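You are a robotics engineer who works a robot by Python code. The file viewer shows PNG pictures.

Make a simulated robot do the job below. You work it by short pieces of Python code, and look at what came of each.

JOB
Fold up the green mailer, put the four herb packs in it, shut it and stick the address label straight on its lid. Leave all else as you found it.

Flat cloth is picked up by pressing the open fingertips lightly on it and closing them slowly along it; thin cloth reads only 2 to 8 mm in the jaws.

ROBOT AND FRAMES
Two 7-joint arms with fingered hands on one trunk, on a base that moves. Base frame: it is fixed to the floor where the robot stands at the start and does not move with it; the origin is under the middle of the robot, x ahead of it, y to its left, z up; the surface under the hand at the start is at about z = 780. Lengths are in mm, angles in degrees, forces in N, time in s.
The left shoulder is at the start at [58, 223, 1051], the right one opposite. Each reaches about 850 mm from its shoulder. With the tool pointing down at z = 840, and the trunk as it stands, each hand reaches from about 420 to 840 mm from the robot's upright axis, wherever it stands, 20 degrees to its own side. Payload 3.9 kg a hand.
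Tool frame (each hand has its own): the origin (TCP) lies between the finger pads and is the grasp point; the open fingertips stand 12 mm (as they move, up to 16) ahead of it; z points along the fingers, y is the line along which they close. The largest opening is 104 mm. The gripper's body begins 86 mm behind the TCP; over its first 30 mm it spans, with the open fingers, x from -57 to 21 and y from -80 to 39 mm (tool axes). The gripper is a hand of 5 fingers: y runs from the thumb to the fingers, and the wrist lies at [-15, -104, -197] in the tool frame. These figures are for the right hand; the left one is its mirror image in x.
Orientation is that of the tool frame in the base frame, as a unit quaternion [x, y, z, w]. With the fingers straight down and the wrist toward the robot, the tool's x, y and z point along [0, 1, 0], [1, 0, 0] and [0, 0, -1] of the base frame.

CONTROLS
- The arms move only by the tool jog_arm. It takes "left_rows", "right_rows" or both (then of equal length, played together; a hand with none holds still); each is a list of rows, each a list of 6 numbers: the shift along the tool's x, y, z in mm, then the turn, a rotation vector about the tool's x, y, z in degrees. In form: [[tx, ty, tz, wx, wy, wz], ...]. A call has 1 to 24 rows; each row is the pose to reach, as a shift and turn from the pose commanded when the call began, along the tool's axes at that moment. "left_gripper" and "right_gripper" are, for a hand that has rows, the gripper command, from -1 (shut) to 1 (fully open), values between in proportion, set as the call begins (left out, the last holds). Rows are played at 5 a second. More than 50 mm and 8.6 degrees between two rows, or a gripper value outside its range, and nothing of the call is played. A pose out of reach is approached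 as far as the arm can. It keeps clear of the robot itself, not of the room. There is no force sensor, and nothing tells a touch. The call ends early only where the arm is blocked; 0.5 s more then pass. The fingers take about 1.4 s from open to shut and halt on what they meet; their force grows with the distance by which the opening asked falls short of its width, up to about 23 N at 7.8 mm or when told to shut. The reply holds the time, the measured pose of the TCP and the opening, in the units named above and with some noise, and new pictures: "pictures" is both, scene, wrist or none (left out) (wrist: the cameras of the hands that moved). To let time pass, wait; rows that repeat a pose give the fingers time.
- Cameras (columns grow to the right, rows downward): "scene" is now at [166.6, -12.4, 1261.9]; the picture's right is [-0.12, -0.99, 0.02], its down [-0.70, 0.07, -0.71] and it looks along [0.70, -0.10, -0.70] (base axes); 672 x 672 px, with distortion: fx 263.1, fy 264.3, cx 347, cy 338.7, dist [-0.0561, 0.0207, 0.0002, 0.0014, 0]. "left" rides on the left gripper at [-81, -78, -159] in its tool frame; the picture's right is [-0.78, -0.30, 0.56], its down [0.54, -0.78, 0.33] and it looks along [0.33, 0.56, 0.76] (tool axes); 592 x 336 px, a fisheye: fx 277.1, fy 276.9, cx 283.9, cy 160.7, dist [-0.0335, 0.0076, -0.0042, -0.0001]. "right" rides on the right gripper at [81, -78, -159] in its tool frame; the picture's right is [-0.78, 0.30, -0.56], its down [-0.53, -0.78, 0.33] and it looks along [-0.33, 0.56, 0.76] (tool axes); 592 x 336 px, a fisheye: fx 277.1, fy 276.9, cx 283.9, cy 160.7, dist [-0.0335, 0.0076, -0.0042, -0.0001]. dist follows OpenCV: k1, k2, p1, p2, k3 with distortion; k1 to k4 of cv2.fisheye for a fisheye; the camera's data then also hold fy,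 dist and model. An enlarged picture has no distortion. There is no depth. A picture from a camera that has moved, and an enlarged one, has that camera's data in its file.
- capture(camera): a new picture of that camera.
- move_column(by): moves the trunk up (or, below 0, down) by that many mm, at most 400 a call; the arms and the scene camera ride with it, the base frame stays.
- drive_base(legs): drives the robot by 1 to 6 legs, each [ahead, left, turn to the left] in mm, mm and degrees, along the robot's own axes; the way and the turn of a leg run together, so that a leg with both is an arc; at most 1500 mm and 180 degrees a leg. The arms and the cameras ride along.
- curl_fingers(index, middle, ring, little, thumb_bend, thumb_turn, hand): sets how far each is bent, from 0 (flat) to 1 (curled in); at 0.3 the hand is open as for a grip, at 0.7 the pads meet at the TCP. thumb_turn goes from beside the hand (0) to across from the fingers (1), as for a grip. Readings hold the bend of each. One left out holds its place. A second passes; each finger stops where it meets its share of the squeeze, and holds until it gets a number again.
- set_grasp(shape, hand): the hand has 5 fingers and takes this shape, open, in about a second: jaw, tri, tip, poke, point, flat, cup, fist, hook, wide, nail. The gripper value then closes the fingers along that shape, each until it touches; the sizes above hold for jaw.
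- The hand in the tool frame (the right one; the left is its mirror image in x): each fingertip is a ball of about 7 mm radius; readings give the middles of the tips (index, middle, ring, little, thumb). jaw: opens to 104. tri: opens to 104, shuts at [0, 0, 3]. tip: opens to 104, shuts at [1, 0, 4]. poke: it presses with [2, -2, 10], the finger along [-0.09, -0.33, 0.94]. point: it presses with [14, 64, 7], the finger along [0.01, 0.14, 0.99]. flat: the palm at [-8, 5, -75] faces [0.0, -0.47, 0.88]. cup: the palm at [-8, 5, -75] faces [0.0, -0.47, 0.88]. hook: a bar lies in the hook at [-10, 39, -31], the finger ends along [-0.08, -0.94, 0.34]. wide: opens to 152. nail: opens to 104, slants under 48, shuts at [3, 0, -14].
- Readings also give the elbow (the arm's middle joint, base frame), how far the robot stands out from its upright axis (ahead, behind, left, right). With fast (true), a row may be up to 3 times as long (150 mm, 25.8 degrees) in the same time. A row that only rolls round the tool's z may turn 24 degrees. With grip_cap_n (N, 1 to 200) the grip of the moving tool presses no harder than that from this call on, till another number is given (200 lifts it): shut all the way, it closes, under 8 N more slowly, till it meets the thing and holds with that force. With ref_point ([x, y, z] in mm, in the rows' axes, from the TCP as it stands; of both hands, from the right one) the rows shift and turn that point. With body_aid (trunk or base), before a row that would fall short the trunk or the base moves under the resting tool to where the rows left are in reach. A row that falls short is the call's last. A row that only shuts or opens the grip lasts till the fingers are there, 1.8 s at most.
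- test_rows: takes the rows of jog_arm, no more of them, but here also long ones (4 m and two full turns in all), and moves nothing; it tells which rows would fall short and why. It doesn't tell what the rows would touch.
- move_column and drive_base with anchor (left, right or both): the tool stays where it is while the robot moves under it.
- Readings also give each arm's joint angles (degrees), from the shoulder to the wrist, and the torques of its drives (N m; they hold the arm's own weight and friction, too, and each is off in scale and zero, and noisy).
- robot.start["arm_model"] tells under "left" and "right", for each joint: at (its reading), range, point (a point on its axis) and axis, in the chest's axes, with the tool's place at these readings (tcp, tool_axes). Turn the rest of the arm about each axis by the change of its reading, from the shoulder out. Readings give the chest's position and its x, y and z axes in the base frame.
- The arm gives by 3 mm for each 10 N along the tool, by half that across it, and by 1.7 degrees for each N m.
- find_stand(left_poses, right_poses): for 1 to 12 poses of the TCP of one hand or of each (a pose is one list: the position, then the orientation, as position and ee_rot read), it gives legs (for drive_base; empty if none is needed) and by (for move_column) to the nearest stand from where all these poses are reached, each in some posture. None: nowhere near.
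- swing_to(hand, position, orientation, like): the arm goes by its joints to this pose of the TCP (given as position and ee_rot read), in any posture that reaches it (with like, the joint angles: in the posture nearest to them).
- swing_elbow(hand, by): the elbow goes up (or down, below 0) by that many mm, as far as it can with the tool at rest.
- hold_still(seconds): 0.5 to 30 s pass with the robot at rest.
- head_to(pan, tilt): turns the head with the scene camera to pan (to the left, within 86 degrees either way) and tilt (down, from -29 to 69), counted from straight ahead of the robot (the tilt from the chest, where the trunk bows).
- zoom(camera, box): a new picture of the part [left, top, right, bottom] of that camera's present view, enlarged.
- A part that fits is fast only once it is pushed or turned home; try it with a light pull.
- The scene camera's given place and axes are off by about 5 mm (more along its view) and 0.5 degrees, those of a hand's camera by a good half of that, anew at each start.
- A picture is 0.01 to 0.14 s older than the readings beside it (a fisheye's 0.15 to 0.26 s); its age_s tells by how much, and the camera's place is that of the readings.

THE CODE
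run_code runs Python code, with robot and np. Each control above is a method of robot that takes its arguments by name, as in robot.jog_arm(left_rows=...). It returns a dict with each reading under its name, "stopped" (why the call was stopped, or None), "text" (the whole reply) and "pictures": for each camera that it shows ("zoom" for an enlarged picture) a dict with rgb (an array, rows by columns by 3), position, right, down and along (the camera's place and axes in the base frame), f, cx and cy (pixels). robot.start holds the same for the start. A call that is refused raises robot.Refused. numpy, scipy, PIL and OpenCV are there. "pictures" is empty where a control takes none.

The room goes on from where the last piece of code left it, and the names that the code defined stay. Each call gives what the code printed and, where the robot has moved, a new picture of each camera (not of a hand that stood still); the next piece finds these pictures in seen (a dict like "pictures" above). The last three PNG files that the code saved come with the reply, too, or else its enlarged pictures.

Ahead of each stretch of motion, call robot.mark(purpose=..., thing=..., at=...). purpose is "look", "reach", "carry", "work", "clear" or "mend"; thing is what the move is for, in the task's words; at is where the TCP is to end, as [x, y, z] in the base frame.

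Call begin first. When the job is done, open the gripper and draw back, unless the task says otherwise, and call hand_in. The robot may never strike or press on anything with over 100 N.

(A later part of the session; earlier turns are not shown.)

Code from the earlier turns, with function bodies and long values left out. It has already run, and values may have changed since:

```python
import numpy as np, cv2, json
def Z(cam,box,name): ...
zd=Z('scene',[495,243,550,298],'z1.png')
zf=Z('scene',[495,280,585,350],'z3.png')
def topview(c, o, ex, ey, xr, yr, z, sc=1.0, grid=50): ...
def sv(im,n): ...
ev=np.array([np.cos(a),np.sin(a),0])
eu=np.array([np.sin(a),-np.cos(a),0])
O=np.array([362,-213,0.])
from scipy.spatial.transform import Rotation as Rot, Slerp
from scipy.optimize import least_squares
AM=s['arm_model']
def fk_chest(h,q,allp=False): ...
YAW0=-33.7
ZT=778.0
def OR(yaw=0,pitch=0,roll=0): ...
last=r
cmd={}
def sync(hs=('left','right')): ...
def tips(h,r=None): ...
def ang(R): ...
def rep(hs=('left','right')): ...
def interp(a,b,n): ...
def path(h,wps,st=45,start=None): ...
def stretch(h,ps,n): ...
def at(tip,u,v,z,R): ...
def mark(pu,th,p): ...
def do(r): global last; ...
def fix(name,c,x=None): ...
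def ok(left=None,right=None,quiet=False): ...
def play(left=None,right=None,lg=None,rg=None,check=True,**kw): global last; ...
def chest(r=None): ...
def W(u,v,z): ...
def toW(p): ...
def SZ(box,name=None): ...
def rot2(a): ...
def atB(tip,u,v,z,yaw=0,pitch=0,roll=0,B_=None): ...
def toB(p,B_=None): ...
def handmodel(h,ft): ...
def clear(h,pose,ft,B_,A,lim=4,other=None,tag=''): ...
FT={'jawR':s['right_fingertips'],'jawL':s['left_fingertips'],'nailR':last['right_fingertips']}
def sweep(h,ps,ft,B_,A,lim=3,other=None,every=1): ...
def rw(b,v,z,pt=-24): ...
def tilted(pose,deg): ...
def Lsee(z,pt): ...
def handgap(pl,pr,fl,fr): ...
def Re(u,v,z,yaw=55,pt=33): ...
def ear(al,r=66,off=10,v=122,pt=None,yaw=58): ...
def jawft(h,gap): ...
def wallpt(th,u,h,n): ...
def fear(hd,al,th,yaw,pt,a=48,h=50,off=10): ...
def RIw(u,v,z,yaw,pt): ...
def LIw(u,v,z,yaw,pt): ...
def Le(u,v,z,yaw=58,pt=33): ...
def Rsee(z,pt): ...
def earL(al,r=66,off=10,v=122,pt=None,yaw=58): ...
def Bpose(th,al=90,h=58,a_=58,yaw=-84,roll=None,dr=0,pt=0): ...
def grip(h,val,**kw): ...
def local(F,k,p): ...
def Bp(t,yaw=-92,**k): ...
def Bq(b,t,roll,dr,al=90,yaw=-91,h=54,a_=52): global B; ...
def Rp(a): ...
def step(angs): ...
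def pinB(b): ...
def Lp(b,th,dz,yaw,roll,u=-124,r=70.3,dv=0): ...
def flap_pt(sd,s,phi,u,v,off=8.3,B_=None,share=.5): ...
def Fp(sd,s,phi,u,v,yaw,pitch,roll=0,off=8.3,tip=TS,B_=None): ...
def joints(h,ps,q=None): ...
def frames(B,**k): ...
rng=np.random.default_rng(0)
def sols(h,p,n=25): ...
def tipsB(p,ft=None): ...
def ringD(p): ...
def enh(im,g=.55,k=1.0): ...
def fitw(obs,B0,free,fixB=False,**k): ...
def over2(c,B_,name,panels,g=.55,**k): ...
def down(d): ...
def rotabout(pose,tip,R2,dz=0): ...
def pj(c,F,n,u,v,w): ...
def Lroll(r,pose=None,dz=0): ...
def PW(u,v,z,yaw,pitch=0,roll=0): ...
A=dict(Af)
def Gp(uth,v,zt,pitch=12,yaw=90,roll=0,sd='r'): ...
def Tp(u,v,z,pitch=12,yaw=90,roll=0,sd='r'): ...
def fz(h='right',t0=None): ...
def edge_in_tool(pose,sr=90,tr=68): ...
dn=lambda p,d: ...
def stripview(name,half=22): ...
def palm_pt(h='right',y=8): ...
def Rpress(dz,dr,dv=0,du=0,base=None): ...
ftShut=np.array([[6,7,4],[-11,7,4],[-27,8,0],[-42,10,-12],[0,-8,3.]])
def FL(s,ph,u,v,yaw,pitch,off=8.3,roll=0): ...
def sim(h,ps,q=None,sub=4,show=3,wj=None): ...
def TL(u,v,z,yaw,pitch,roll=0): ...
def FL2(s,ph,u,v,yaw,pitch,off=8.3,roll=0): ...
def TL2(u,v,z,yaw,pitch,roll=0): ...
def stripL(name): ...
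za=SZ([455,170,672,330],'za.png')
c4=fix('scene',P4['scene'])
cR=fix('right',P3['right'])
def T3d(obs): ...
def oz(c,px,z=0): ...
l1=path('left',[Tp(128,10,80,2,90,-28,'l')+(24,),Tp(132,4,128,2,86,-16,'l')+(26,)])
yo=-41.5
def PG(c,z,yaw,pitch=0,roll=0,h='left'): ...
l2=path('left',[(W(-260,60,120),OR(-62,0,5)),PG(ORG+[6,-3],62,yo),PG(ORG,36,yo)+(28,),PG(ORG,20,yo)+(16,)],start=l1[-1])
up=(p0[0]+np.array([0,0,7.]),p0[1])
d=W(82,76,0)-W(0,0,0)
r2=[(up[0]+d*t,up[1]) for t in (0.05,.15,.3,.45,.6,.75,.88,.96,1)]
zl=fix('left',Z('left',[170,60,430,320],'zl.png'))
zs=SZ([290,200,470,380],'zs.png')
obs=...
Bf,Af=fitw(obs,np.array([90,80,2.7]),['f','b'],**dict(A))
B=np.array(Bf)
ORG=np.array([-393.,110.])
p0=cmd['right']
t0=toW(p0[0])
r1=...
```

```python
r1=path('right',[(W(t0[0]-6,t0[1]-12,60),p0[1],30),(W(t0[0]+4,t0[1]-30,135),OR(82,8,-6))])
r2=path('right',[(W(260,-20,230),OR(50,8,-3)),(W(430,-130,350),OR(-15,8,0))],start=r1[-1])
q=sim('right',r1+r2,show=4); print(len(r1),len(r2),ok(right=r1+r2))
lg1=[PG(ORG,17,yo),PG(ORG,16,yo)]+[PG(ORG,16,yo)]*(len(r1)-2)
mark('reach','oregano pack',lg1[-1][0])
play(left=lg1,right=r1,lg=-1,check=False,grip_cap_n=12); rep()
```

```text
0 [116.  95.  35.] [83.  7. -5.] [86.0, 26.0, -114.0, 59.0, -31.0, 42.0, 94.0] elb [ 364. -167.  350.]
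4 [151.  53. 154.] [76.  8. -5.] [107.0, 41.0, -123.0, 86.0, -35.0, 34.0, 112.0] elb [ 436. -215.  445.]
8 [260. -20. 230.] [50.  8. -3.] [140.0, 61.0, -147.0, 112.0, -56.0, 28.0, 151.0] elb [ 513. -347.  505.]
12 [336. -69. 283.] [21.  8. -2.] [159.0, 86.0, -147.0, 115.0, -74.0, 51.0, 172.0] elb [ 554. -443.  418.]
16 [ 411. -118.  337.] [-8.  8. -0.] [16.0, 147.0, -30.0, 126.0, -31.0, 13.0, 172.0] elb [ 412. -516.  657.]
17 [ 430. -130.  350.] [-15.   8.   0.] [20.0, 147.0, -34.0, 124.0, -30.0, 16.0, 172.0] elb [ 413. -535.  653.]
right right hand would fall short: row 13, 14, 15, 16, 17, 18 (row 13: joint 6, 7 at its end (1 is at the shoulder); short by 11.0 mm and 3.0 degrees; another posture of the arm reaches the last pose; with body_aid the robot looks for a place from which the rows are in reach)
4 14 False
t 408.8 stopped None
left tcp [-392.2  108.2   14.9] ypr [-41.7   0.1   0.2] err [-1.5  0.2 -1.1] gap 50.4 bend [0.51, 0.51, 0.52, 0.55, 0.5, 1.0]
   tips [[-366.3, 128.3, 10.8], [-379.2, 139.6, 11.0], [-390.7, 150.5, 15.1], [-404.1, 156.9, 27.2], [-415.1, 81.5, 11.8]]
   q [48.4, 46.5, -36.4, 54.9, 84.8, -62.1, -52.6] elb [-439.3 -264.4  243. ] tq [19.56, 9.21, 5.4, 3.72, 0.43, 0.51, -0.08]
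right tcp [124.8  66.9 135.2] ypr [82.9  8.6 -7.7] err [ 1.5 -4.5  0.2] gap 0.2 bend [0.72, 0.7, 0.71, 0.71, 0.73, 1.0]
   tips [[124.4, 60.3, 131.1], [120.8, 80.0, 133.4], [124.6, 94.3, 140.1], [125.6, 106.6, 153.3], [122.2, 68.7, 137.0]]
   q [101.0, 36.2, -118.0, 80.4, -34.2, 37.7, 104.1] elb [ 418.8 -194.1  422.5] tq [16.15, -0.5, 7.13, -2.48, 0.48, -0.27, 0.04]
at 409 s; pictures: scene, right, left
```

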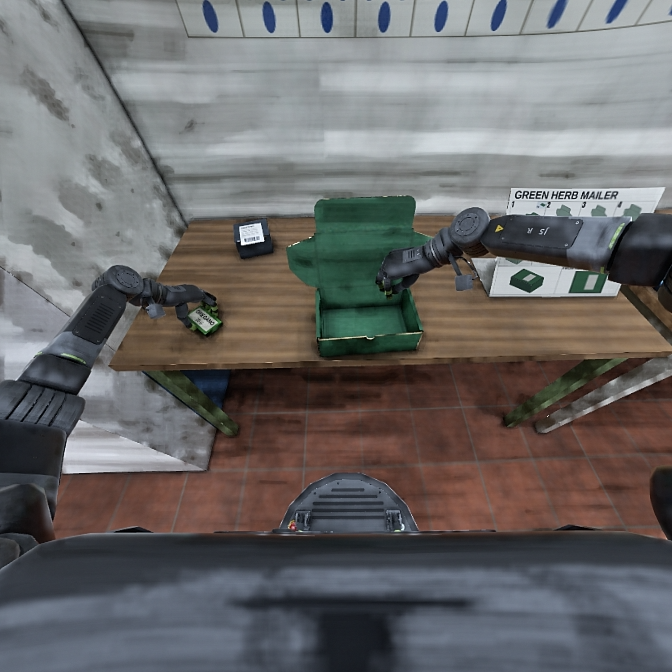

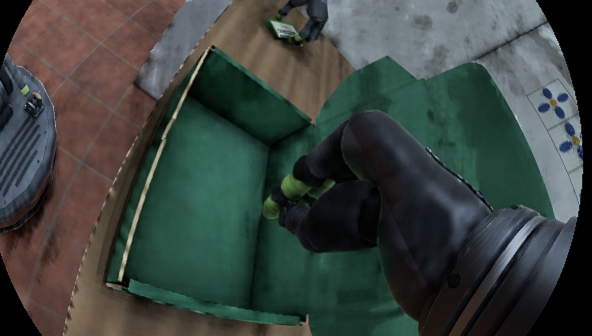

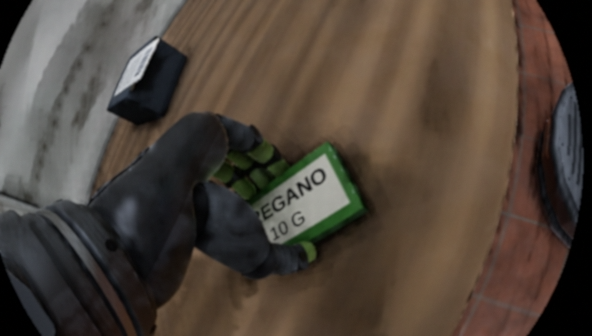

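```python
ims=[]
for c_ in (za,c4,cR,fix('scene',zd),fix('scene',zf)):
    try:
        im=np.array(topview(c_,O,eu,ev,(460,900),(360,620),ZT+15,1.6,50)); ims.append(im)
    except Exception as e: print(e)
sv(np.vstack([np.hstack(ims[:2]),np.hstack(ims[2:4])]),'packs.png')
print(last['chest position'],last['robot x, y, heading'])
```

```text
[-282.6, -15.1, 1171.5] [-270.7, -19.7, -24.5]
at 409 s; pictures: packs.png
```

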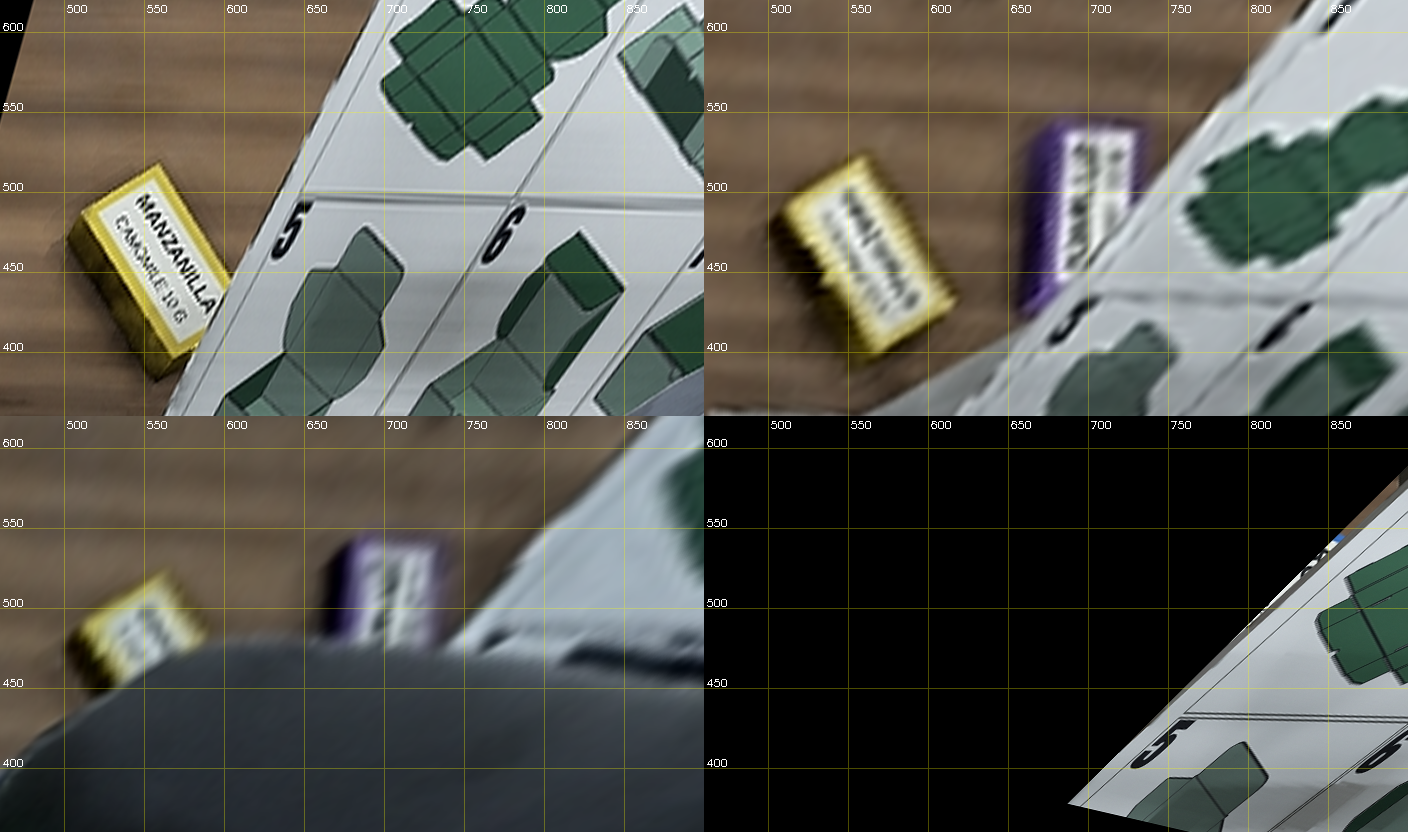

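```python
def basepose():
    x,y,hd=last['robot x, y, heading']; p=toW([x,y,ZT]); return p[0],p[1],hd-YAW0
def chestAt(u,v,hd,dz=0):
    Cp,CR=chest(); x,y,h0=last['robot x, y, heading']; Rr=Rot.from_euler('z',hd+YAW0-h0,degrees=True).as_matrix()
    p=W(u,v,0); loc=Cp-np.array([x,y,0]); return np.array([p[0],p[1],0])+Rr@loc+np.array([0,0,dz]),Rr@CR
CARD=np.array([(478,186,0),(902,181,0),(892,330,266),(472,335,266.)])
def card_d(P):
    o=CARD[0]; e1=CARD[1]-o; L1=np.linalg.norm(e1); e1=e1/L1; e2=CARD[3]-o; e2=e2-e1*(e2@e1); L2=np.linalg.norm(e2); e2=e2/L2
    Q=P-o; a=np.clip(Q@e1,-5,L1); b=np.clip(Q@e2,0,L2); return np.linalg.norm(Q-a[:,None]*e1-b[:,None]*e2,axis=1)-3
def armsph(h,q,C):
    p,R,pts=fk_chest(h,q,True); pts=toW(pts@C[1].T+C[0]); sh,el,wr=pts[1],pts[3],pts[5]
    S=[np.r_[sh+(el-sh)*t,58] for t in np.linspace(.2,1,8)]+[np.r_[el,68]]+[np.r_[el+(wr-el)*t,50-6*t] for t in np.linspace(0,1,12)]+[np.r_[wr,52]]
    return np.array(S),el,wr
def armclear(h,q,C,ft=None):
    S,el,wr=armsph(h,q,C); p,R=fk_chest(h,q); Hs,N=handmodel(h,FT['jawR' if h=='right' else 'jawL'] if ft is None else ft)
    P=toW((p+Hs[:,:3]@R.T)@C[1].T+C[0]); dh=card_d(P)-Hs[:,3]
    return (card_d(S[:,:3])-S[:,3]).min(),dh.min(),str(N[dh.argmin()]),(660-P[:,1]-Hs[:,3]).min()
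def allsols(h,pose,C,n=30,elz=None):
    rg=np.array(AM[h]['range']); pc=C[1].T@(pose[0]-C[0]); Rc=C[1].T@pose[1]; out=[]
    for i in range(n):
        q0=rg[:,0]+(rg[:,1]-rg[:,0])*rng.uniform(.1,.9,7)
        def f(q):
            pp,RR,pts=fk_chest(h,q,True); return np.r_[pp-pc,Rot.from_matrix(RR@Rc.T).as_rotvec()*200,(600-pts[3][2])*0.002,1.0*((q-rg.mean(1))/(rg[:,1]-rg[:,0])*2)**5]
        r=least_squares(f,q0,bounds=(rg[:,0],rg[:,1]),max_nfev=50)
        if np.linalg.norm(r.fun[:6])<1 and not any(np.abs(r.x-o).max()<20 for o in out): out.append(r.x)
    return out
print(basepose())
C=chestAt(580,-225,65); print(toW(fk_chest('right',np.zeros(7),True)[2][1]@C[1].T+C[0]).round())
for nm,p in (('Y+',PW(564,458,15,122.5)),('Y-',PW(564,458,15,-57.5)),('P+',PW(704,488,15,88)),('P-',PW(704,488,15,-92)),('B90',PW(830,500,15,90)),('B-90',PW(830,500,15,-90)),('box',PW(34,62,30,93)),('boxhi',PW(60,62,130,93)),('over',PW(620,380,310,95))):
    for q in allsols('right',p,C,14): print(nm,q.round().tolist(),'elb',armsph('right',q,C)[1].round(),[round(x) if not isinstance(x,str) else x for x in armclear('right',q,C)])
```

```text
(np.float64(6.191023881528701), np.float64(-479.8270561146686), np.float64(-1.814391274875934))
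[651. -12. 391.]
Y+ [-12.0, 75.0, 3.0, 59.0, -59.0, 76.0, 80.0] elb [785. 275. 305.] [-33, 101, 'cam', 81]
Y+ [-64.0, 116.0, -17.0, 59.0, -150.0, -66.0, -141.0] elb [656. 314. 428.] [50, 101, 'cam', 82]
Y+ [56.0, 87.0, -91.0, 59.0, -28.0, 65.0, 68.0] elb [762. 296. 370.] [15, 101, 'cam', 81]
Y+ [92.0, 42.0, 131.0, 59.0, 84.0, 89.0, 23.0] elb [536. 295. 376.] [17, 101, 'cam', 81]
Y+ [-59.0, 105.0, -3.0, 59.0, 6.0, 62.0, 51.0] elb [706. 311. 415.] [44, 101, 'cam', 82]
Y+ [-7.0, 82.0, -16.0, 59.0, 137.0, -69.0, -106.0] elb [777. 287. 341.] [-7, 101, 'cam', 81]
Y- [33.0, 5.0, 55.0, 91.0, 124.0, 91.0, -126.0] elb [509. 102. 118.] [-49, 19, 'wrist', 153]
Y- [98.0, 9.0, 131.0, 91.0, 36.0, 22.0, -112.0] elb [386. 181. 410.] [-31, 19, 'wrist', 153]
Y- [-55.0, 124.0, -3.0, 91.0, -93.0, 57.0, -30.0] elb [617. 305. 471.] [-13, 19, 'wrist', 153]
Y- [79.0, 82.0, -108.0, 91.0, -119.0, 86.0, -39.0] elb [729. 306. 371.] [-24, 19, 'wrist', 153]
Y- [45.0, 82.0, -69.0, 91.0, 56.0, -91.0, 139.0] elb [740. 301. 348.] [-32, 19, 'wrist', 153]
Y- [54.0, -4.0, 79.0, 91.0, -76.0, -69.0, 45.0] elb [416.  95. 188.] [-37, 19, 'wrist', 153]
Y- [24.0, 12.0, 44.0, 91.0, -44.0, -101.0, 62.0] elb [567. 119. 102.] [-41, 19, 'wrist', 153]
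Y- [90.0, 3.0, 121.0, 91.0, 61.0, 30.0, -128.0] elb [369. 155. 366.] [-26, 19, 'wrist', 153]
P+ [-36.0, 103.0, -52.0, 61.0, -136.0, -60.0, -134.0] elb [744. 300. 431.] [38, 74, 'cam', 109]
P+ [-48.0, 61.0, 48.0, 61.0, -65.0, 69.0, 95.0] elb [868. 212. 288.] [-41, 74, 'cam', 109]
P+ [78.0, 53.0, 125.0, 61.0, 110.0, 95.0, 37.0] elb [608. 309. 335.] [-6, 74, 'cam', 109]
P+ [-18.0, 101.0, -61.0, 61.0, 34.0, 57.0, 50.0] elb [765. 293. 430.] [35, 74, 'cam', 109]
P+ [115.0, 112.0, -135.0, 61.0, 136.0, -60.0, -92.0] elb [867. 229. 336.] [-25, 74, 'cam', 109]
P+ [-49.0, 62.0, 47.0, 61.0, 117.0, -68.0, -85.0] elb [868. 213. 293.] [-40, 74, 'cam', 109]
P- [89.0, 27.0, 123.0, 76.0, 40.0, 46.0, -96.0] elb [461. 255. 366.] [-14, 98, 'wrist', 61]
P- [41.0, 90.0, -74.0, 75.0, 77.0, -86.0, 148.0] elb [773. 292. 379.] [7, 98, 'wrist', 61]
P- [42.0, 90.0, -74.0, 76.0, -103.0, 86.0, -32.0] elb [773. 292. 379.] [7, 98, 'wrist', 61]
P- [71.0, 19.0, 104.0, 75.0, -107.0, -62.0, 70.0] elb [450. 221. 277.] [-39, 98, 'wrist', 61]
P- [52.0, 18.0, 85.0, 75.0, -83.0, -82.0, 69.0] elb [488. 195. 195.] [-50, 98, 'wrist', 61]
P- [-47.0, 109.0, -12.0, 76.0, -78.0, 66.0, -32.0] elb [701. 308. 443.] [35, 98, 'wrist', 61]
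P- [113.0, 46.0, 147.0, 75.0, 151.0, -42.0, 127.0] elb [562. 298. 454.] [34, 98, 'wrist', 61]
B90 [-2.0, 84.0, -101.0, 24.0, -132.0, -84.0, -131.0] elb [794. 279. 340.] [-10, 89, 'cam', 93]
B90 [-14.0, 84.0, -82.0, 24.0, 41.0, 83.0, 49.0] elb [798. 277. 342.] [-10, 89, 'cam', 93]
B90 [-38.0, 67.0, 44.0, 24.0, 117.0, -87.0, -111.0] elb [837. 240. 294.] [-41, 89, 'cam', 93]
B90 [148.0, 115.0, -126.0, 24.0, 101.0, -90.0, -110.0] elb [833. 238. 283.] [-39, 89, 'cam', 93]
B90 [-44.0, 70.0, 32.0, 24.0, -46.0, 84.0, 67.0] elb [839. 244. 308.] [-37, 89, 'cam', 93]
B-90 [143.0, 71.0, 138.0, 72.0, 114.0, -48.0, 132.0] elb [718. 303. 455.] [40, 107, 'wrist', 52]
B-90 [-28.0, 106.0, -45.0, 72.0, 107.0, -52.0, 134.0] elb [739. 298. 451.] [38, 107, 'wrist', 52]
B-90 [55.0, 31.0, 101.0, 72.0, 94.0, 67.0, -125.0] elb [538. 247. 223.] [-48, 107, 'wrist', 52]
B-90 [-6.0, 102.0, -57.0, 72.0, -84.0, 59.0, -44.0] elb [771. 290. 440.] [32, 107, 'wrist', 52]
B-90 [-27.0, 106.0, -45.0, 72.0, -74.0, 52.0, -46.0] elb [740. 298. 451.] [38, 107, 'wrist', 52]
box [47.0, 4.0, -34.0, 67.0, 25.0, -67.0, 3.0] elb [435. 102. 172.] [91, 337, 'wrist', 526]
box [87.0, 16.0, -114.0, 67.0, 69.0, -33.0, 42.0] elb [392. 187. 355.] [121, 337, 'wrist', 526]
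box [92.0, 13.0, -124.0, 67.0, -106.0, 27.0, -135.0] elb [383. 177. 379.] [144, 337, 'wrist', 526]
box [57.0, 13.0, -57.0, 67.0, 40.0, -59.0, 16.0] elb [431. 156. 214.] [67, 337, 'wrist', 526]
boxhi [94.0, 25.0, -103.0, 83.0, 69.0, -47.0, 41.0] elb [423. 225. 393.] [105, 344, 'wrist', 526]
boxhi [71.0, 23.0, -69.0, 83.0, 52.0, -66.0, 28.0] elb [435. 212. 287.] [53, 344, 'wrist', 526]
boxhi [103.0, 21.0, -119.0, 83.0, -104.0, 37.0, -134.0] elb [414. 210. 440.] [152, 344, 'wrist', 526]
over [68.0, 127.0, -62.0, 100.0, 136.0, -73.0, -56.0] elb [911. 169. 477.] [180, 44, 'indexT', 204]
over [149.0, 22.0, 95.0, 100.0, 62.0, 89.0, 39.0] elb [559. 185. 638.] [197, 44, 'indexT', 204]
over [-50.0, 64.0, 94.0, 100.0, 107.0, -103.0, -38.0] elb [870. 220. 316.] [49, 44, 'indexT', 204]
over [42.0, 136.0, -61.0, 100.0, -21.0, 62.0, 105.0] elb [874. 149. 569.] [197, 44, 'indexT', 204]
at 409 s; pictures: none, as the robot has not moved
```

```python
def simC(h,ps,q,C,start,sub=3):
    q=np.array(q,float); prev=start; rg=np.array(AM[h]['range']); out=[]
    for p in ps:
        for pp in interp(prev,p,sub):
            pt_,Rt_=C[1].T@(pp[0]-C[0]),C[1].T@pp[1]; q0=q.copy()
            def f(x):
                a,b=fk_chest(h,x); return np.r_[a-pt_,Rot.from_matrix(b@Rt_.T).as_rotvec()*200,(x-q0)*0.02]
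            r=least_squares(f,np.clip(q,rg[:,0]+.01,rg[:,1]-.01),bounds=(rg[:,0],rg[:,1]),max_nfev=15); q=r.x
        prev=p; out.append((q.copy(),np.linalg.norm(r.fun[:6])))
    return out
def report(h,ps,out,C,every=3,ft=None):
    rg=np.array(AM[h]['range']); worst=min(min(armclear(h,q,C,ft)[:2]) for q,e in out); mg=min(np.minimum(q-rg[:,0],rg[:,1]-q).min() for q,e in out)
    for i,(p,(q,e)) in enumerate(zip(ps,out)):
        if every and (i%every==0 or i==len(ps)-1): print('  ',toW(p[0]).round(),round(ang(p[1])[0]),q.round().astype(int).tolist(),'elb',armsph(h,q,C)[1].round(),'clr',[round(x) for x in armclear(h,q,C,ft)[:2]],'e',round(e,1))
    print('worst clr',round(worst),'margin',round(mg),'maxerr',round(max(e for q,e in out),1),'maxstep',round(max(np.abs(out[i+1][0]-out[i][0]).max() for i in range(len(out)-1))))
def topsols(h,p,C,n=16):
    s=allsols(h,p,C,n); return sorted(s,key=lambda q:-armclear(h,q,C)[0])[:3]
for dz in (0,100):
  C=chestAt(600,-208,75,dz); print('dz',dz,'shoulder',toW(fk_chest('right',np.zeros(7),True)[2][1]@C[1].T+C[0]).round())
  for nm,p in (('Y-',PW(564,458,15,-80)),('P-',PW(704,488,15,-92)),('B-',PW(830,500,15,-90)),('box3',PW(110,68,30,3)),('box93',PW(110,68,30,93))):
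    for q in topsols('right',p,C,12): print(nm,q.round().astype(int).tolist(),'elb',armsph('right',q,C)[1].round(),[round(x) if not isinstance(x,str) else x for x in armclear('right',q,C)])
```

```text
dz 0 shoulder [633.  14. 391.]
Y- [43, 90, -74, 89, -105, 90, -22] elb [700. 335. 380.] [5, 51, 'wrist', 110]
Y- [41, 90, -73, 89, 75, -90, 158] elb [700. 335. 380.] [5, 51, 'wrist', 110]
Y- [89, 14, 120, 89, -130, -44, 78] elb [354. 186. 363.] [1, 51, 'wrist', 110]
P- [-23, 109, -48, 83, -72, 56, -30] elb [662. 331. 471.] [50, 98, 'wrist', 61]
P- [17, 103, -71, 83, -87, 69, -27] elb [722. 325. 444.] [41, 98, 'wrist', 61]
P- [113, 49, 134, 83, -10, 34, -65] elb [507. 312. 449.] [37, 98, 'wrist', 61]
B- [-34, 110, -65, 79, -48, 33, -54] elb [651. 334. 464.] [54, 107, 'wrist', 52]
B- [-12, 108, -76, 79, -64, 40, -46] elb [690. 328. 469.] [53, 107, 'wrist', 52]
B- [14, 107, -91, 79, -76, 48, -42] elb [730. 319. 466.] [49, 107, 'wrist', 52]
box3 [94, 9, -126, 73, -103, 84, -39] elb [326. 131. 389.] [210, 322, 'littleD', 520]
box3 [37, -15, -12, 73, 136, 105, -103] elb [421. -23. 143.] [187, 322, 'littleD', 520]
box3 [38, -12, -17, 73, -38, -108, 80] elb [420.  -4. 142.] [171, 322, 'littleD', 520]
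box93 [94, 35, -123, 95, -134, 36, -108] elb [409. 255. 388.] [89, 271, 'wrist', 520]
box93 [88, 38, -114, 95, 46, -41, 66] elb [420. 263. 364.] [62, 271, 'wrist', 520]
box93 [30, 15, -22, 95, 21, -78, 7] elb [493. 131. 118.] [34, 271, 'wrist', 520]
dz 100 shoulder [633.  14. 491.]
Y- [55, 78, -101, 75, 78, -76, 160] elb [649. 337. 436.] [16, 51, 'wrist', 110]
Y- [36, 78, -77, 75, 73, -80, 159] elb [663. 333. 421.] [12, 51, 'wrist', 110]
Y- [7, 73, -38, 75, -118, 88, -25] elb [688. 320. 387.] [1, 51, 'wrist', 110]
P- [29, 87, -88, 69, -90, 64, -27] elb [700. 334. 460.] [48, 98, 'wrist', 61]
P- [7, 87, -64, 69, -92, 65, -27] elb [705. 332. 457.] [47, 98, 'wrist', 61]
P- [64, 31, 126, 69, 65, 48, -101] elb [453. 252. 353.] [-20, 98, 'wrist', 61]
B- [151, 90, 127, 64, -74, 43, -41] elb [714. 332. 474.] [56, 107, 'wrist', 52]
B- [-7, 90, -74, 64, -75, 44, -41] elb [714. 331. 473.] [56, 107, 'wrist', 52]
B- [-7, 90, -74, 64, 105, -44, 139] elb [714. 331. 473.] [56, 107, 'wrist', 52]
box3 [78, 6, -120, 58, 64, -81, 139] elb [333. 112. 397.] [224, 322, 'littleD', 520]
box3 [35, -13, -14, 59, 140, 93, -91] elb [433. -14. 232.] [220, 322, 'littleD', 520]
box3 [35, -11, -19, 58, -35, -94, 91] elb [432.  -2. 232.] [209, 322, 'littleD', 520]
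box93 [21, -4, -2, 82, 7, -66, -17] elb [507.  25. 188.] [161, 271, 'wrist', 520]
box93 [78, 32, -118, 82, -146, 32, -105] elb [405. 236. 410.] [117, 271, 'wrist', 520]
box93 [74, 33, -111, 82, 35, -34, 68] elb [416. 241. 393.] [98, 271, 'wrist', 520]
at 409 s; pictures: none, as the robot has not moved
```

```python
def bestq(h,p,C,q0,wel=0.004):
    rg=np.array(AM[h]['range']); pc=C[1].T@(p[0]-C[0]); Rc=C[1].T@p[1]
    def f(q):
        pp,RR=fk_chest(h,q); S,el,wr=armsph(h,q,C); d=card_d(S[:,:3])-S[:,3]; cl=-np.log(np.exp(-d/8).sum())*8
        return np.r_[pp-pc,Rot.from_matrix(RR@Rc.T).as_rotvec()*200,max(0,90-cl)*0.02,(q-q0)*0.002]
    r=least_squares(f,np.array(q0,float),bounds=(rg[:,0],rg[:,1]),max_nfev=80); return r.x,np.linalg.norm(r.fun[:6])
qP=np.array([29,87,-88,69,-90,64,-27.])
for st in ((520,-208,78),(480,-208,78),(520,-208,90)):
  C=chestAt(*st,100); print(st,'shoulder',toW(fk_chest('right',np.zeros(7),True)[2][1]@C[1].T+C[0]).round())
  for nm,p in (('Y-58',PW(564,458,15,-58)),('Y-70',PW(564,458,15,-70)),('Y-70r',PW(564,458,15,-70,0,-10)),('Y-82',PW(564,458,15,-82)),('P-',PW(704,488,15,-92)),('B-',PW(830,500,15,-90)),('B-45',PW(830,500,15,-45)),('B-135',PW(830,500,15,-135))):
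    q,e=bestq('right',p,C,qP); print(' ',nm,q.round().astype(int).tolist(),round(e,1),'elb',armsph('right',q,C)[1].round(),'wr',armsph('right',q,C)[2].round(),[round(x) if not isinstance(x,str) else x for x in armclear('right',q,C)])
```

```text
(520, -208, 78) shoulder [541.  15. 491.]
  Y-58 [-37, 95, -30, 91, -116, 53, -19] 0.0 elb [585. 341. 494.] wr [483. 390. 212.] [-2, 20, 'wrist', 152]
  Y-70 [6, 91, -66, 86, -109, 61, -21] 0.0 elb [600. 338. 478.] wr [471. 408. 212.] [9, 35, 'wrist', 128]
  Y-70r [87, 86, -147, 78, -95, 63, -37] 0.0 elb [579. 341. 472.] wr [459. 441. 212.] [31, 65, 'wrist', 102]
  Y-82 [88, 88, -147, 81, -98, 63, -19] 0.0 elb [589. 340. 473.] wr [463. 429. 212.] [23, 54, 'wrist', 107]
  P- [-11, 92, -70, 69, -74, 45, -34] 0.0 elb [604. 337. 482.] wr [599. 477. 212.] [53, 98, 'wrist', 61]
  B- [-13, 86, -91, 55, -42, 30, -64] 0.0 elb [620. 332. 451.] wr [725. 485. 212.] [49, 107, 'wrist', 52]
  B-45 [-66, 87, -42, 69, -164, 11, 21] 11.1 elb [631. 330. 467.] wr [756. 423. 207.] [18, 54, 'wrist', 102]
  B-135 [-12, 66, -112, 7, 5, 77, -56] 11.2 elb [645. 292. 349.] wr [741. 548. 217.] [4, 164, 'palm', 29]
(480, -208, 78) shoulder [501.  15. 491.]
  Y-58 [-35, 97, -41, 92, -117, 44, -15] 0.0 elb [539. 341. 506.] wr [483. 390. 212.] [-2, 20, 'wrist', 152]
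  Y-70 [-39, 96, -33, 88, -104, 48, -18] 0.0 elb [539. 341. 500.] wr [471. 408. 212.] [12, 35, 'wrist', 128]
  Y-70r [-26, 91, -39, 79, -96, 59, -38] 0.0 elb [557. 339. 480.] wr [459. 441. 212.] [32, 65, 'wrist', 102]
  Y-82 [-38, 94, -30, 83, -95, 54, -19] 0.0 elb [549. 340. 489.] wr [463. 429. 212.] [24, 54, 'wrist', 107]
  P- [0, 91, -87, 67, -68, 39, -40] 0.0 elb [568. 336. 479.] wr [599. 477. 212.] [53, 98, 'wrist', 61]
  B- [-39, 82, -67, 49, -36, 30, -73] 0.0 elb [604. 322. 437.] wr [725. 485. 212.] [42, 107, 'wrist', 52]
  B-45 [-40, 84, -79, 64, -38, -13, -101] 0.0 elb [600. 325. 449.] wr [767. 415. 212.] [11, 45, 'wrist', 105]
  B-135 [-19, 65, -109, 7, 10, 73, -59] 20.7 elb [623. 286. 351.] wr [736. 535. 221.] [2, 153, 'wrist', 40]
(520, -208, 90) shoulder [494.  15. 491.]
  Y-58 [10, 97, -95, 92, -115, 37, -10] 0.0 elb [498. 342. 511.] wr [483. 390. 212.] [-2, 20, 'wrist', 152]
  Y-70 [8, 96, -91, 88, -98, 39, -15] 0.0 elb [495. 343. 507.] wr [471. 408. 212.] [13, 35, 'wrist', 128]
  Y-70r [-20, 95, -63, 79, -78, 43, -39] 0.0 elb [481. 343. 498.] wr [459. 440. 212.] [34, 65, 'wrist', 102]
  Y-82 [-19, 96, -66, 83, -80, 40, -20] 0.0 elb [480. 343. 502.] wr [463. 429. 212.] [26, 54, 'wrist', 107]
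  P- [-20, 89, -89, 66, -36, 29, -56] 0.0 elb [503. 342. 466.] wr [599. 476. 212.] [52, 98, 'wrist', 61]
  B- [-66, 71, -40, 47, -34, 30, -75] 0.0 elb [599. 320. 433.] wr [725. 485. 212.] [41, 107, 'wrist', 52]
  B-45 [-66, 74, -55, 63, -44, -14, -91] 0.0 elb [590. 325. 441.] wr [767. 415. 212.] [9, 45, 'wrist', 105]
  B-135 [-36, 58, -118, 7, 39, 73, -61] 22.8 elb [619. 284. 351.] wr [734. 533. 222.] [2, 150, 'wrist', 42]
at 409 s; pictures: none, as the robot has not moved
```

```python
C0=chest()
r2=path('right',[PW(290,-25,215,112,0,-3),PW(450,-160,235,150,-8),PW(590,-310,240,195,-10)])
out=simC('right',r2,last['right_joint angles'],C0,cmd['right']); report('right',r2,out,C0,4,ftShut)
qpark=out[-1][0]
pl=atB((3,0,0),-54,0,19,0,0,0)
lc1=path('left',[PG(ORG,60,yo)+(30,),PG(ORG+[60,-15],135,-36),PW(-140,50,145,-15),atB((3,0,0),-54,-2,135,0,0,0),atB((3,0,0),-54,0,45,0,0,0)+(35,),pl+(14,)])
ftg=np.array(last['left_fingertips'])
sweep('left',lc1,ftg,B,A,lim=8); out=simC('left',lc1,last['left_joint angles'],C0,cmd['left']); print([o[0].round().tolist() for o in out[::5]],max(o[1] for o in out))
print(len(lc1),len(r2),handgap(lc1,r2,ftg,ftShut)); clear('left',pl,jawft('left',70),B,A,lim=12)
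# after the trunk rises and the drive
C=chestAt(560,-208,78,100); p,R=fk_chest('right',qpark); st=(C[1]@p+C[0],C[1]@R); print(toW(st[0]).round(),ang(st[1]))
ps=path('right',[PW(564,455,310,-74,0,-10),PW(564,458,15,-74,0,-10)],start=st); out=simC('right',ps,qpark,C,st); report('right',ps,out,C,2)
```

```text
[157.  52. 151.] 88 [103, 39, -118, 79, -34, 47, 101] elb [ 429. -203.  431.] clr [291, 291] e 0.0
   [290. -25. 215.] 112 [113, 52, -119, 81, -38, 79, 83] elb [ 484. -264.  459.] clr [304, 304] e 0.0
   [ 418. -133.  231.] 142 [123, 70, -121, 93, -54, 104, 58] elb [ 535. -355.  448.] clr [376, 371] e 0.0
   [ 520. -235.  238.] 172 [150, 82, -147, 101, -72, 115, 25] elb [ 554. -426.  431.] clr [427, 418] e 41.6
   [ 590. -310.  240.] -165 [144, 86, -147, 89, -92, 115, -15] elb [ 557. -438.  406.] clr [410, 406] e 119.1
worst clr 289 margin 0 maxerr 119.1 maxstep 24
18 [21. 65. 19.] thumbT-base:5 indexT-base:5 middleT-base:5 thumbT-table:8 indexT-table:8
[[50.0, 48.0, -36.0, 58.0, 84.0, -64.0, -50.0], [51.0, 53.0, -39.0, 89.0, 70.0, -68.0, -8.0], [55.0, 31.0, -50.0, 106.0, 35.0, -88.0, 43.0], [55.0, 10.0, -61.0, 88.0, 17.0, -90.0, 63.0]] 0.0014321043669769098
19 16 (348, 'cam', 'palm')
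 middleT-base:2 thumbT-base:3 indexT-base:3 middleT-table:5 thumbT-table:6 ringT-base:6 indexT-table:6 middleD-base:8 ringT-table:9
[406. 426. 270.] [-87.2  -6.2  -2.6]
   [445. 433. 280.] -84 [141, 86, -147, 85, -94, 115, -23] elb [615. 342. 505.] clr [168, 65] e 32.3
   [524. 448. 300.] -77 [136, 87, -147, 72, -100, 115, -47] elb [616. 342. 500.] clr [163, 125] e 86.1
   [564. 455. 268.] -74 [72, 108, -82, 97, -102, 113, -44] elb [723. 310. 524.] clr [173, 92] e 0.0
   [564. 456. 184.] -74 [69, 104, -93, 93, -102, 98, -40] elb [700. 321. 514.] clr [105, 82] e 0.0
   [564. 457.  99.] -74 [64, 95, -103, 86, -99, 84, -37] elb [659. 334. 493.] clr [62, 62] e 0.0
   [564. 458.  15.] -74 [56, 83, -110, 73, -94, 71, -36] elb [607. 340. 453.] clr [32, 71] e 0.0
worst clr 32 margin 0 maxerr 105.1 maxstep 65
at 409 s; pictures: none, as the robot has not moved
```

```python
mark('carry','oregano pack',cmd['left'][0]+np.array([0,0,100]))
do(robot.move_column(by=100)); sync(); rep(); print(last['trunk travel left (down, up)'],last['chest position'],last['stands out'])
C0=chest(); print('shoulder',toW(fk_chest('right',np.zeros(7),True)[2][1]@C0[1].T+C0[0]).round())
r2=path('right',[PW(290,-25,260,112,0,0),PW(470,-150,290,150,-12,12),PW(625,-320,320,195,-8,28)])
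out=simC('right',r2,last['right_joint angles'],C0,cmd['right']); report('right',r2,out,C0,3,ftShut)
qpark=out[-1][0]
C=chestAt(560,-208,78,0); p,R=fk_chest('right',qpark); st=(C[1]@p+C[0],C[1]@R); print(toW(st[0]).round(),ang(st[1]))
ps=path('right',[PW(560,462,260,-78,0,14),PW(564,458,120,-74,0,-6),PW(564,458,15,-74,0,-10)],start=st); out=simC('right',ps,qpark,C,st); report('right',ps,out,C,2)
```

```text
t 410.7 stopped None
left tcp [-390.7  108.   114.4] ypr [-41.4   0.4   0.4] err [0. 0. 0.] gap 50.1 bend [0.51, 0.51, 0.51, 0.55, 0.5, 1.0]
   tips [[-364.9, 128.2, 110.5], [-377.8, 139.4, 110.7], [-389.4, 150.3, 114.9], [-402.8, 156.5, 127.0], [-414.5, 81.9, 111.6]]
   q [43.5, 37.9, -17.8, 50.5, 69.7, -69.3, -56.9] elb [-404.5 -261.1  317.9] tq [19.27, 9.77, 4.13, 5.22, 0.5, 0.44, 0.03]
right tcp [123.1  65.3 233.9] ypr [82.8  8.6 -7.6] err [0. 0. 0.] gap 0.2 bend [0.72, 0.7, 0.71, 0.71, 0.73, 1.0]
   tips [[122.7, 58.7, 229.8], [119.1, 78.4, 232.1], [123.0, 92.8, 238.8], [123.9, 105.0, 251.9], [120.5, 67.1, 235.7]]
   q [94.0, 35.8, -111.6, 77.1, -39.9, 40.7, 106.5] elb [ 415.4 -202.3  507. ] tq [17.08, 0.3, 7.03, -1.51, 0.43, -0.39, 0.07]
[-386.0, 5.0] [-291.3, -10.9, 1273.5] [644.0, 302.0, 553.0, 476.0]
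shoulder [ 229. -470.  495.]
   [156.  47. 239.] 89 [95, 39, -111, 77, -39, 49, 101] elb [ 431. -212.  509.] clr [332, 332] e 0.0
   [257.  -7. 255.] 106 [98, 47, -112, 76, -41, 72, 86] elb [ 465. -243.  521.] clr [318, 318] e 0.0
   [350. -67. 270.] 125 [104, 55, -116, 80, -49, 89, 73] elb [ 493. -279.  536.] clr [341, 342] e 0.0
   [ 440. -129.  285.] 144 [111, 65, -119, 90, -64, 102, 59] elb [ 524. -333.  541.] clr [390, 390] e 0.0
   [ 522. -207.  300.] 164 [125, 80, -128, 105, -84, 115, 41] elb [ 551. -416.  525.] clr [463, 463] e 0.0
   [ 599. -292.  315.] -173 [137, 89, -147, 108, -109, 115, 17] elb [ 557. -455.  498.] clr [469, 467] e 78.3
   [ 625. -320.  320.] -165 [68, 112, -74, 124, -114, 110, 1] elb [ 538. -573.  539.] clr [591, 571] e 0.0
worst clr 318 margin 0 maxerr 78.3 maxstep 73
[512. 429. 320.] [-85.2  -8.   28. ]
   [528. 440. 300.] -82 [67, 113, -77, 120, -113, 107, -5] elb [750. 296. 543.] clr [163, 64] e 0.0
   [560. 462. 260.] -78 [64, 112, -82, 112, -112, 101, -18] elb [746. 298. 545.] clr [132, 76] e 0.0
   [562. 460. 190.] -76 [61, 106, -90, 102, -108, 93, -24] elb [717. 314. 530.] clr [84, 62] e 0.0
   [564. 458. 120.] -74 [58, 97, -97, 90, -102, 85, -33] elb [677. 330. 505.] clr [58, 58] e 0.0
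   [564. 458.  50.] -74 [53, 88, -102, 79, -98, 76, -34] elb [634. 338. 472.] clr [42, 56] e 0.0
   [564. 458.  15.] -74 [50, 82, -104, 71, -94, 72, -37] elb [611. 338. 449.] clr [31, 71] e 0.0
worst clr 31 margin 8 maxerr 0.0 maxstep 7
at 411 s; pictures: scene, right, left
```

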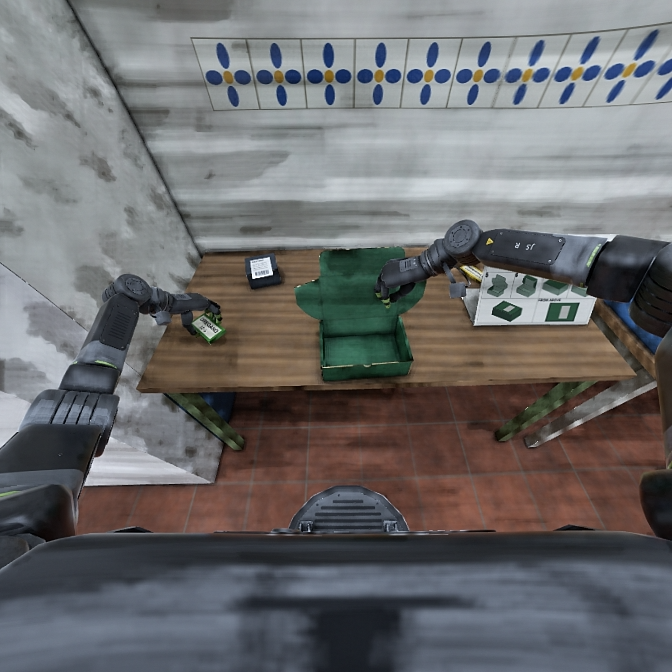

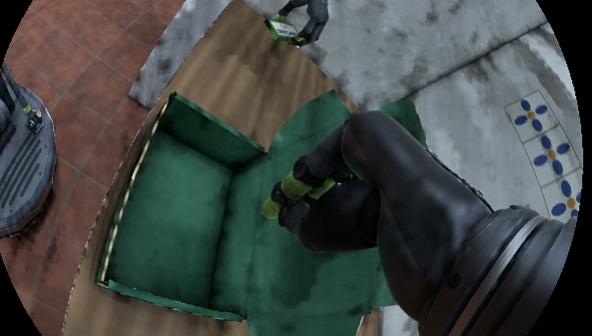

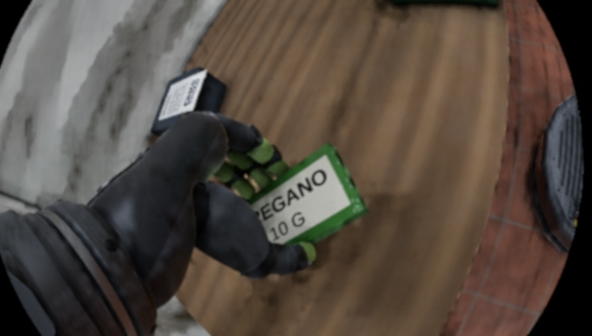

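```python
r2=path('right',[PW(300,-20,235,115,-8,0),PW(490,-130,250,152,-28,12),PW(655,-330,330,195,-25,30)])
out=simC('right',r2,last['right_joint angles'],C0,cmd['right']); report('right',r2,out,C0,3,ftShut)
qpark=out[-1][0]; print(ok(right=r2))
C=chestAt(560,-208,78,0); p,R=fk_chest('right',qpark); st=(C[1]@p+C[0],C[1]@R); print(toW(st[0]).round(),ang(st[1]))
ps=path('right',[PW(560,462,260,-78,-14,14),PW(564,458,120,-74,-3,-6),PW(564,458,15,-74,0,-10)],start=st); out=simC('right',ps,qpark,C,st); report('right',ps,out,C,2)
```

```text
[158.  48. 234.] 89 [95, 39, -112, 77, -41, 49, 101] elb [ 428. -210.  511.] clr [332, 332] e 0.0
   [265.  -3. 235.] 109 [99, 46, -115, 77, -45, 70, 86] elb [ 458. -237.  525.] clr [319, 319] e 0.0
   [363. -57. 240.] 128 [106, 55, -121, 86, -58, 81, 73] elb [ 492. -279.  541.] clr [347, 326] e 0.0
   [ 458. -112.  248.] 146 [114, 68, -126, 99, -78, 89, 60] elb [ 530. -348.  541.] clr [403, 362] e 0.0
   [ 537. -187.  273.] 164 [124, 89, -127, 113, -99, 104, 39] elb [ 557. -454.  499.] clr [489, 440] e 0.0
   [ 608. -273.  307.] -178 [120, 112, -109, 124, -120, 115, 3] elb [ 537. -568.  438.] clr [593, 531] e 0.0
   [ 655. -330.  330.] -165 [115, 126, -97, 125, -128, 109, -25] elb [ 502. -637.  420.] clr [665, 592] e 0.0
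worst clr 317 margin 0 maxerr 0.0 maxstep 14
True
[527. 457. 330.] [-85.2 -25.   30. ]
   [538. 459. 307.] -82 [113, 125, -99, 122, -127, 109, -28] elb [803. 253. 424.] clr [105, 82] e 0.0
   [560. 462. 260.] -78 [110, 123, -105, 114, -124, 108, -35] elb [796. 261. 434.] clr [111, 77] e 0.0
   [562. 460. 190.] -76 [109, 116, -118, 104, -121, 103, -36] elb [768. 284. 444.] clr [99, 66] e 0.0
   [564. 458. 120.] -74 [110, 104, -136, 90, -112, 94, -37] elb [713. 315. 459.] clr [63, 63] e 0.0
   [564. 458.  50.] -74 [95, 87, -147, 79, -94, 73, -35] elb [627. 339. 481.] clr [45, 57] e 0.0
   [564. 458.  15.] -74 [82, 78, -147, 71, -84, 64, -37] elb [580. 340. 468.] clr [34, 71] e 0.0
worst clr 34 margin 0 maxerr 0.0 maxstep 14
at 411 s; pictures: scene
```

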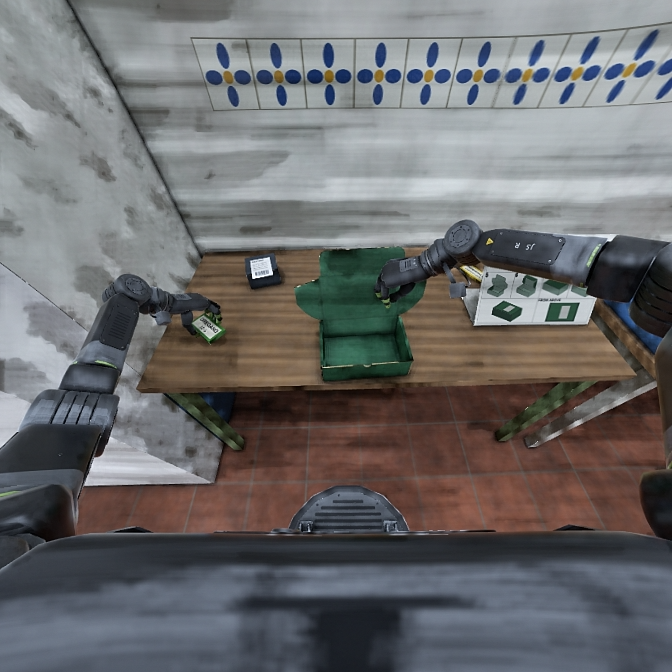

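```python
r2=path('right',[PW(320,-5,230,115,-8,0),PW(560,-120,240,152,-26,8),PW(745,-385,320,193,-22,22)])
out=simC('right',r2,last['right_joint angles'],C0,cmd['right']); report('right',r2,out,C0,3,ftShut)
qpark=out[-1][0]; print(ok(right=r2))
C=chestAt(560,-208,78,0); p,R=fk_chest('right',qpark); st=(C[1]@p+C[0],C[1]@R); print(toW(st[0]).round(),ang(st[1]))
ps=path('right',[PW(575,490,240,-80,-12,8),PW(564,460,120,-74,-3,-6),PW(564,458,15,-74,0,-10)],start=st); out=simC('right',ps,qpark,C,st); report('right',ps,out,C,2)
```

```text
[162.  51. 233.] 89 [95, 39, -112, 76, -40, 49, 100] elb [ 428. -209.  509.] clr [327, 327] e 0.0
   [281.   9. 231.] 109 [98, 45, -115, 72, -45, 72, 83] elb [ 454. -233.  520.] clr [302, 302] e 0.0
   [400. -43. 233.] 128 [103, 55, -120, 78, -57, 83, 65] elb [ 494. -280.  532.] clr [327, 303] e 0.0
   [ 520. -101.  238.] 146 [111, 70, -125, 86, -76, 90, 45] elb [ 536. -357.  530.] clr [388, 346] e 0.0
   [ 606. -186.  260.] 162 [120, 91, -123, 97, -97, 101, 24] elb [ 557. -463.  493.] clr [479, 431] e 0.0
   [ 676. -286.  290.] 177 [120, 111, -109, 104, -116, 112, -8] elb [ 540. -562.  442.] clr [585, 532] e 0.0
   [ 745. -385.  320.] -167 [113, 125, -93, 103, -127, 105, -43] elb [ 504. -637.  428.] clr [695, 633] e 0.0
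worst clr 294 margin 3 maxerr 0.0 maxstep 12
True
[597. 536. 320.] [-87.2 -22.   22. ]
   [590. 521. 293.] -84 [112, 124, -97, 103, -125, 106, -43] elb [797. 260. 431.] clr [109, 135] e 0.0
   [575. 490. 240.] -80 [111, 119, -108, 102, -122, 107, -40] elb [780. 275. 439.] clr [111, 101] e 0.0
   [568. 470. 160.] -76 [110, 111, -125, 95, -117, 100, -39] elb [745. 299. 449.] clr [90, 77] e 0.0
   [564. 459.  85.] -74 [110, 97, -147, 85, -105, 85, -36] elb [680. 328. 470.] clr [54, 55] e 0.0
   [564. 458.  15.] -74 [82, 78, -147, 71, -84, 64, -37] elb [580. 340. 468.] clr [34, 71] e 0.0
worst clr 34 margin 0 maxerr 0.0 maxstep 15
at 411 s; pictures: scene
```

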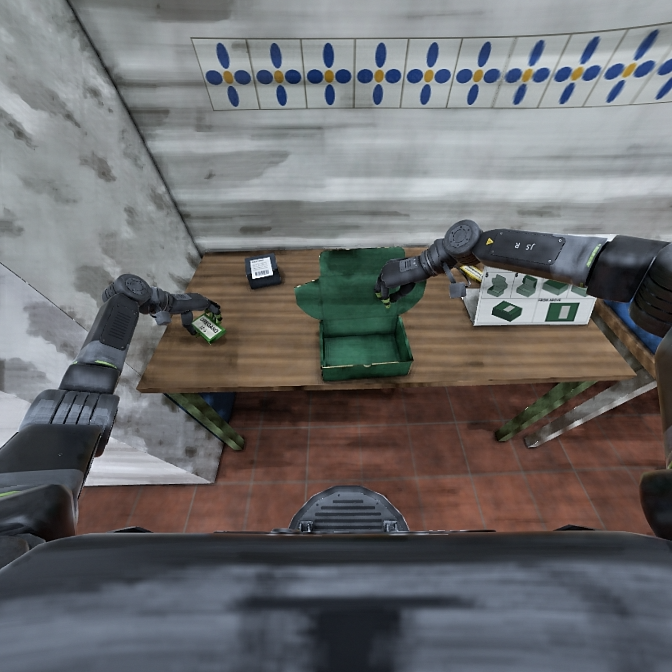

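```python
r2=path('right',[PW(345,-45,255,118,-10,0)])
pl=atB((3,0,0),-54,0,19.5,0,0,0)
lc1=path('left',[PG(ORG+[80,-20],138,-34),PW(-140,50,145,-15),atB((3,0,0),-54,-2,135,0,0,0),atB((3,0,0),-54,0,45,0,0,0)+(35,),pl+(13,)])
print(len(lc1),len(r2)); r2=r2+[r2[-1]]*(len(lc1)-len(r2))
mark('carry','oregano pack',pl[0])
play(left=lc1,right=r2); rep(); print(toB(tips('left')).round(1))
zs=SZ([300,300,430,400],'zs.png')
```

```text
15 6
t 414.9 stopped None
left tcp [20.9 66.1 19.9] ypr [ 3.1 -0.3  0.2] err [-0.4  1.   0.4] gap 49.6 bend [0.51, 0.51, 0.52, 0.55, 0.5, 1.0]
   tips [[25.1, 98.5, 15.6], [8.0, 97.5, 15.8], [-7.9, 97.1, 19.9], [-21.9, 92.3, 32.0], [22.3, 30.8, 17.6]]
   q [35.1, 0.4, -48.7, 66.0, -3.2, -66.9, 53.7] elb [-195.7 -260.1  229.7] tq [19.47, -4.99, 2.96, 5.72, -0.32, 0.55, -0.01]
right tcp [345.2 -44.8 256.7] ypr [117.8  -9.9  -0.1] err [0.2 0.2 1.7] gap 0.2 bend [0.72, 0.7, 0.71, 0.71, 0.73, 1.0]
   tips [[349.8, -50.4, 253.8], [335.9, -36.0, 251.7], [329.1, -22.1, 256.8], [318.9, -11.8, 267.5], [341.7, -44.8, 257.4]]
   q [105.6, 54.4, -118.3, 82.5, -51.4, 79.6, 79.1] elb [ 494.4 -281.6  540.9] tq [13.52, -2.73, 6.54, -2.2, 0.49, 0.13, 0.02]
[[-45.3  33.2  15.6]
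 [-62.4  33.2  15.8]
 [-78.3  33.7  19.9]
 [-92.6  29.7  32. ]
 [-51.9 -34.2  17.6]]
at 415 s; pictures: scene, right, left, zs.png
```

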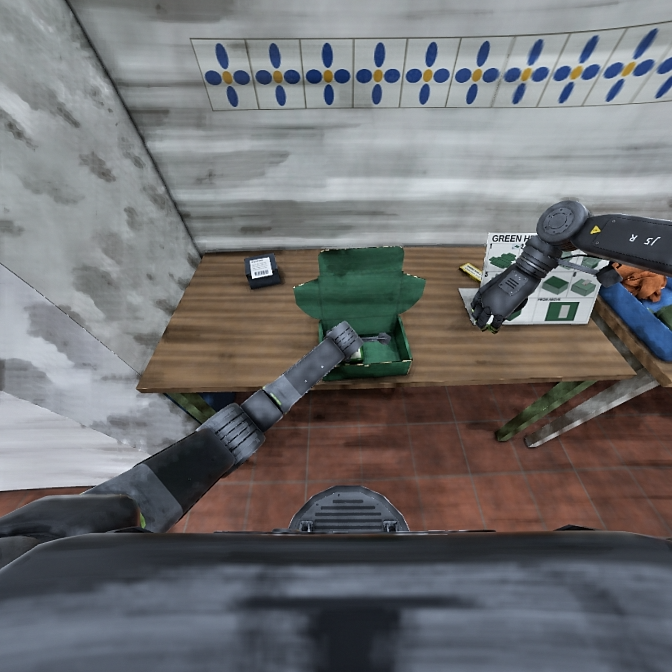

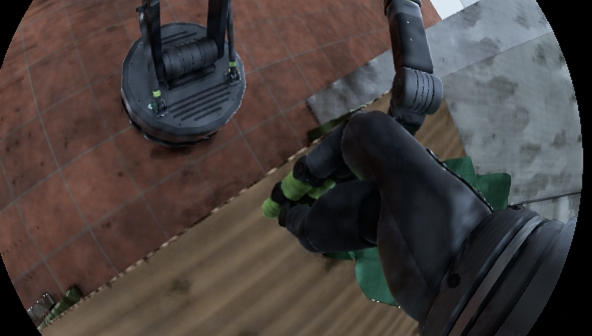

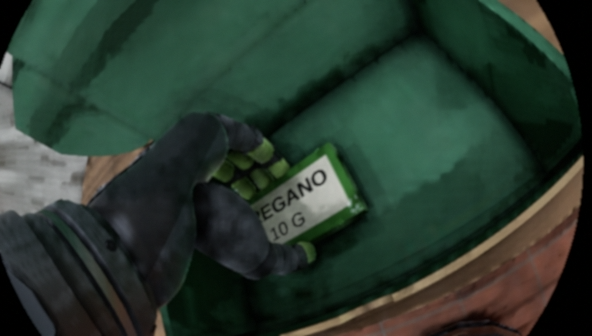

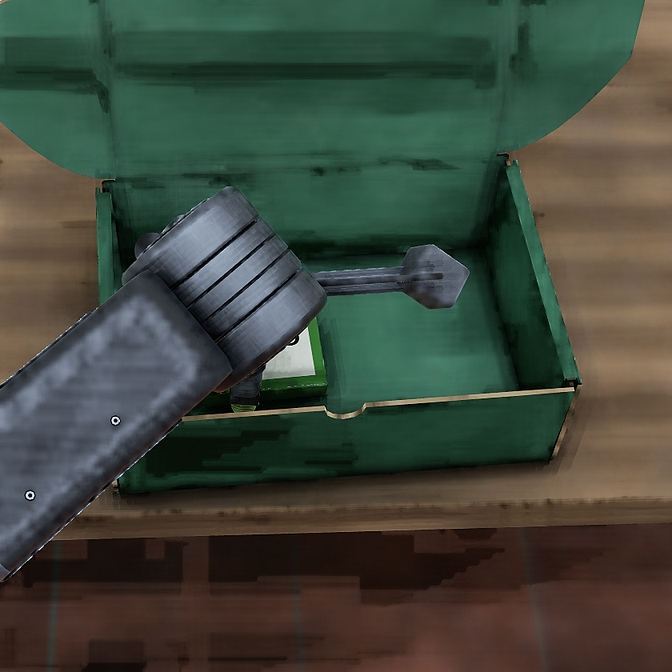

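```python
import inspect
r=robot.capture(camera='scene')
print(r['text'][:1500])
```

```text
taken
at 415 s; pictures: none, as the robot has not moved
```

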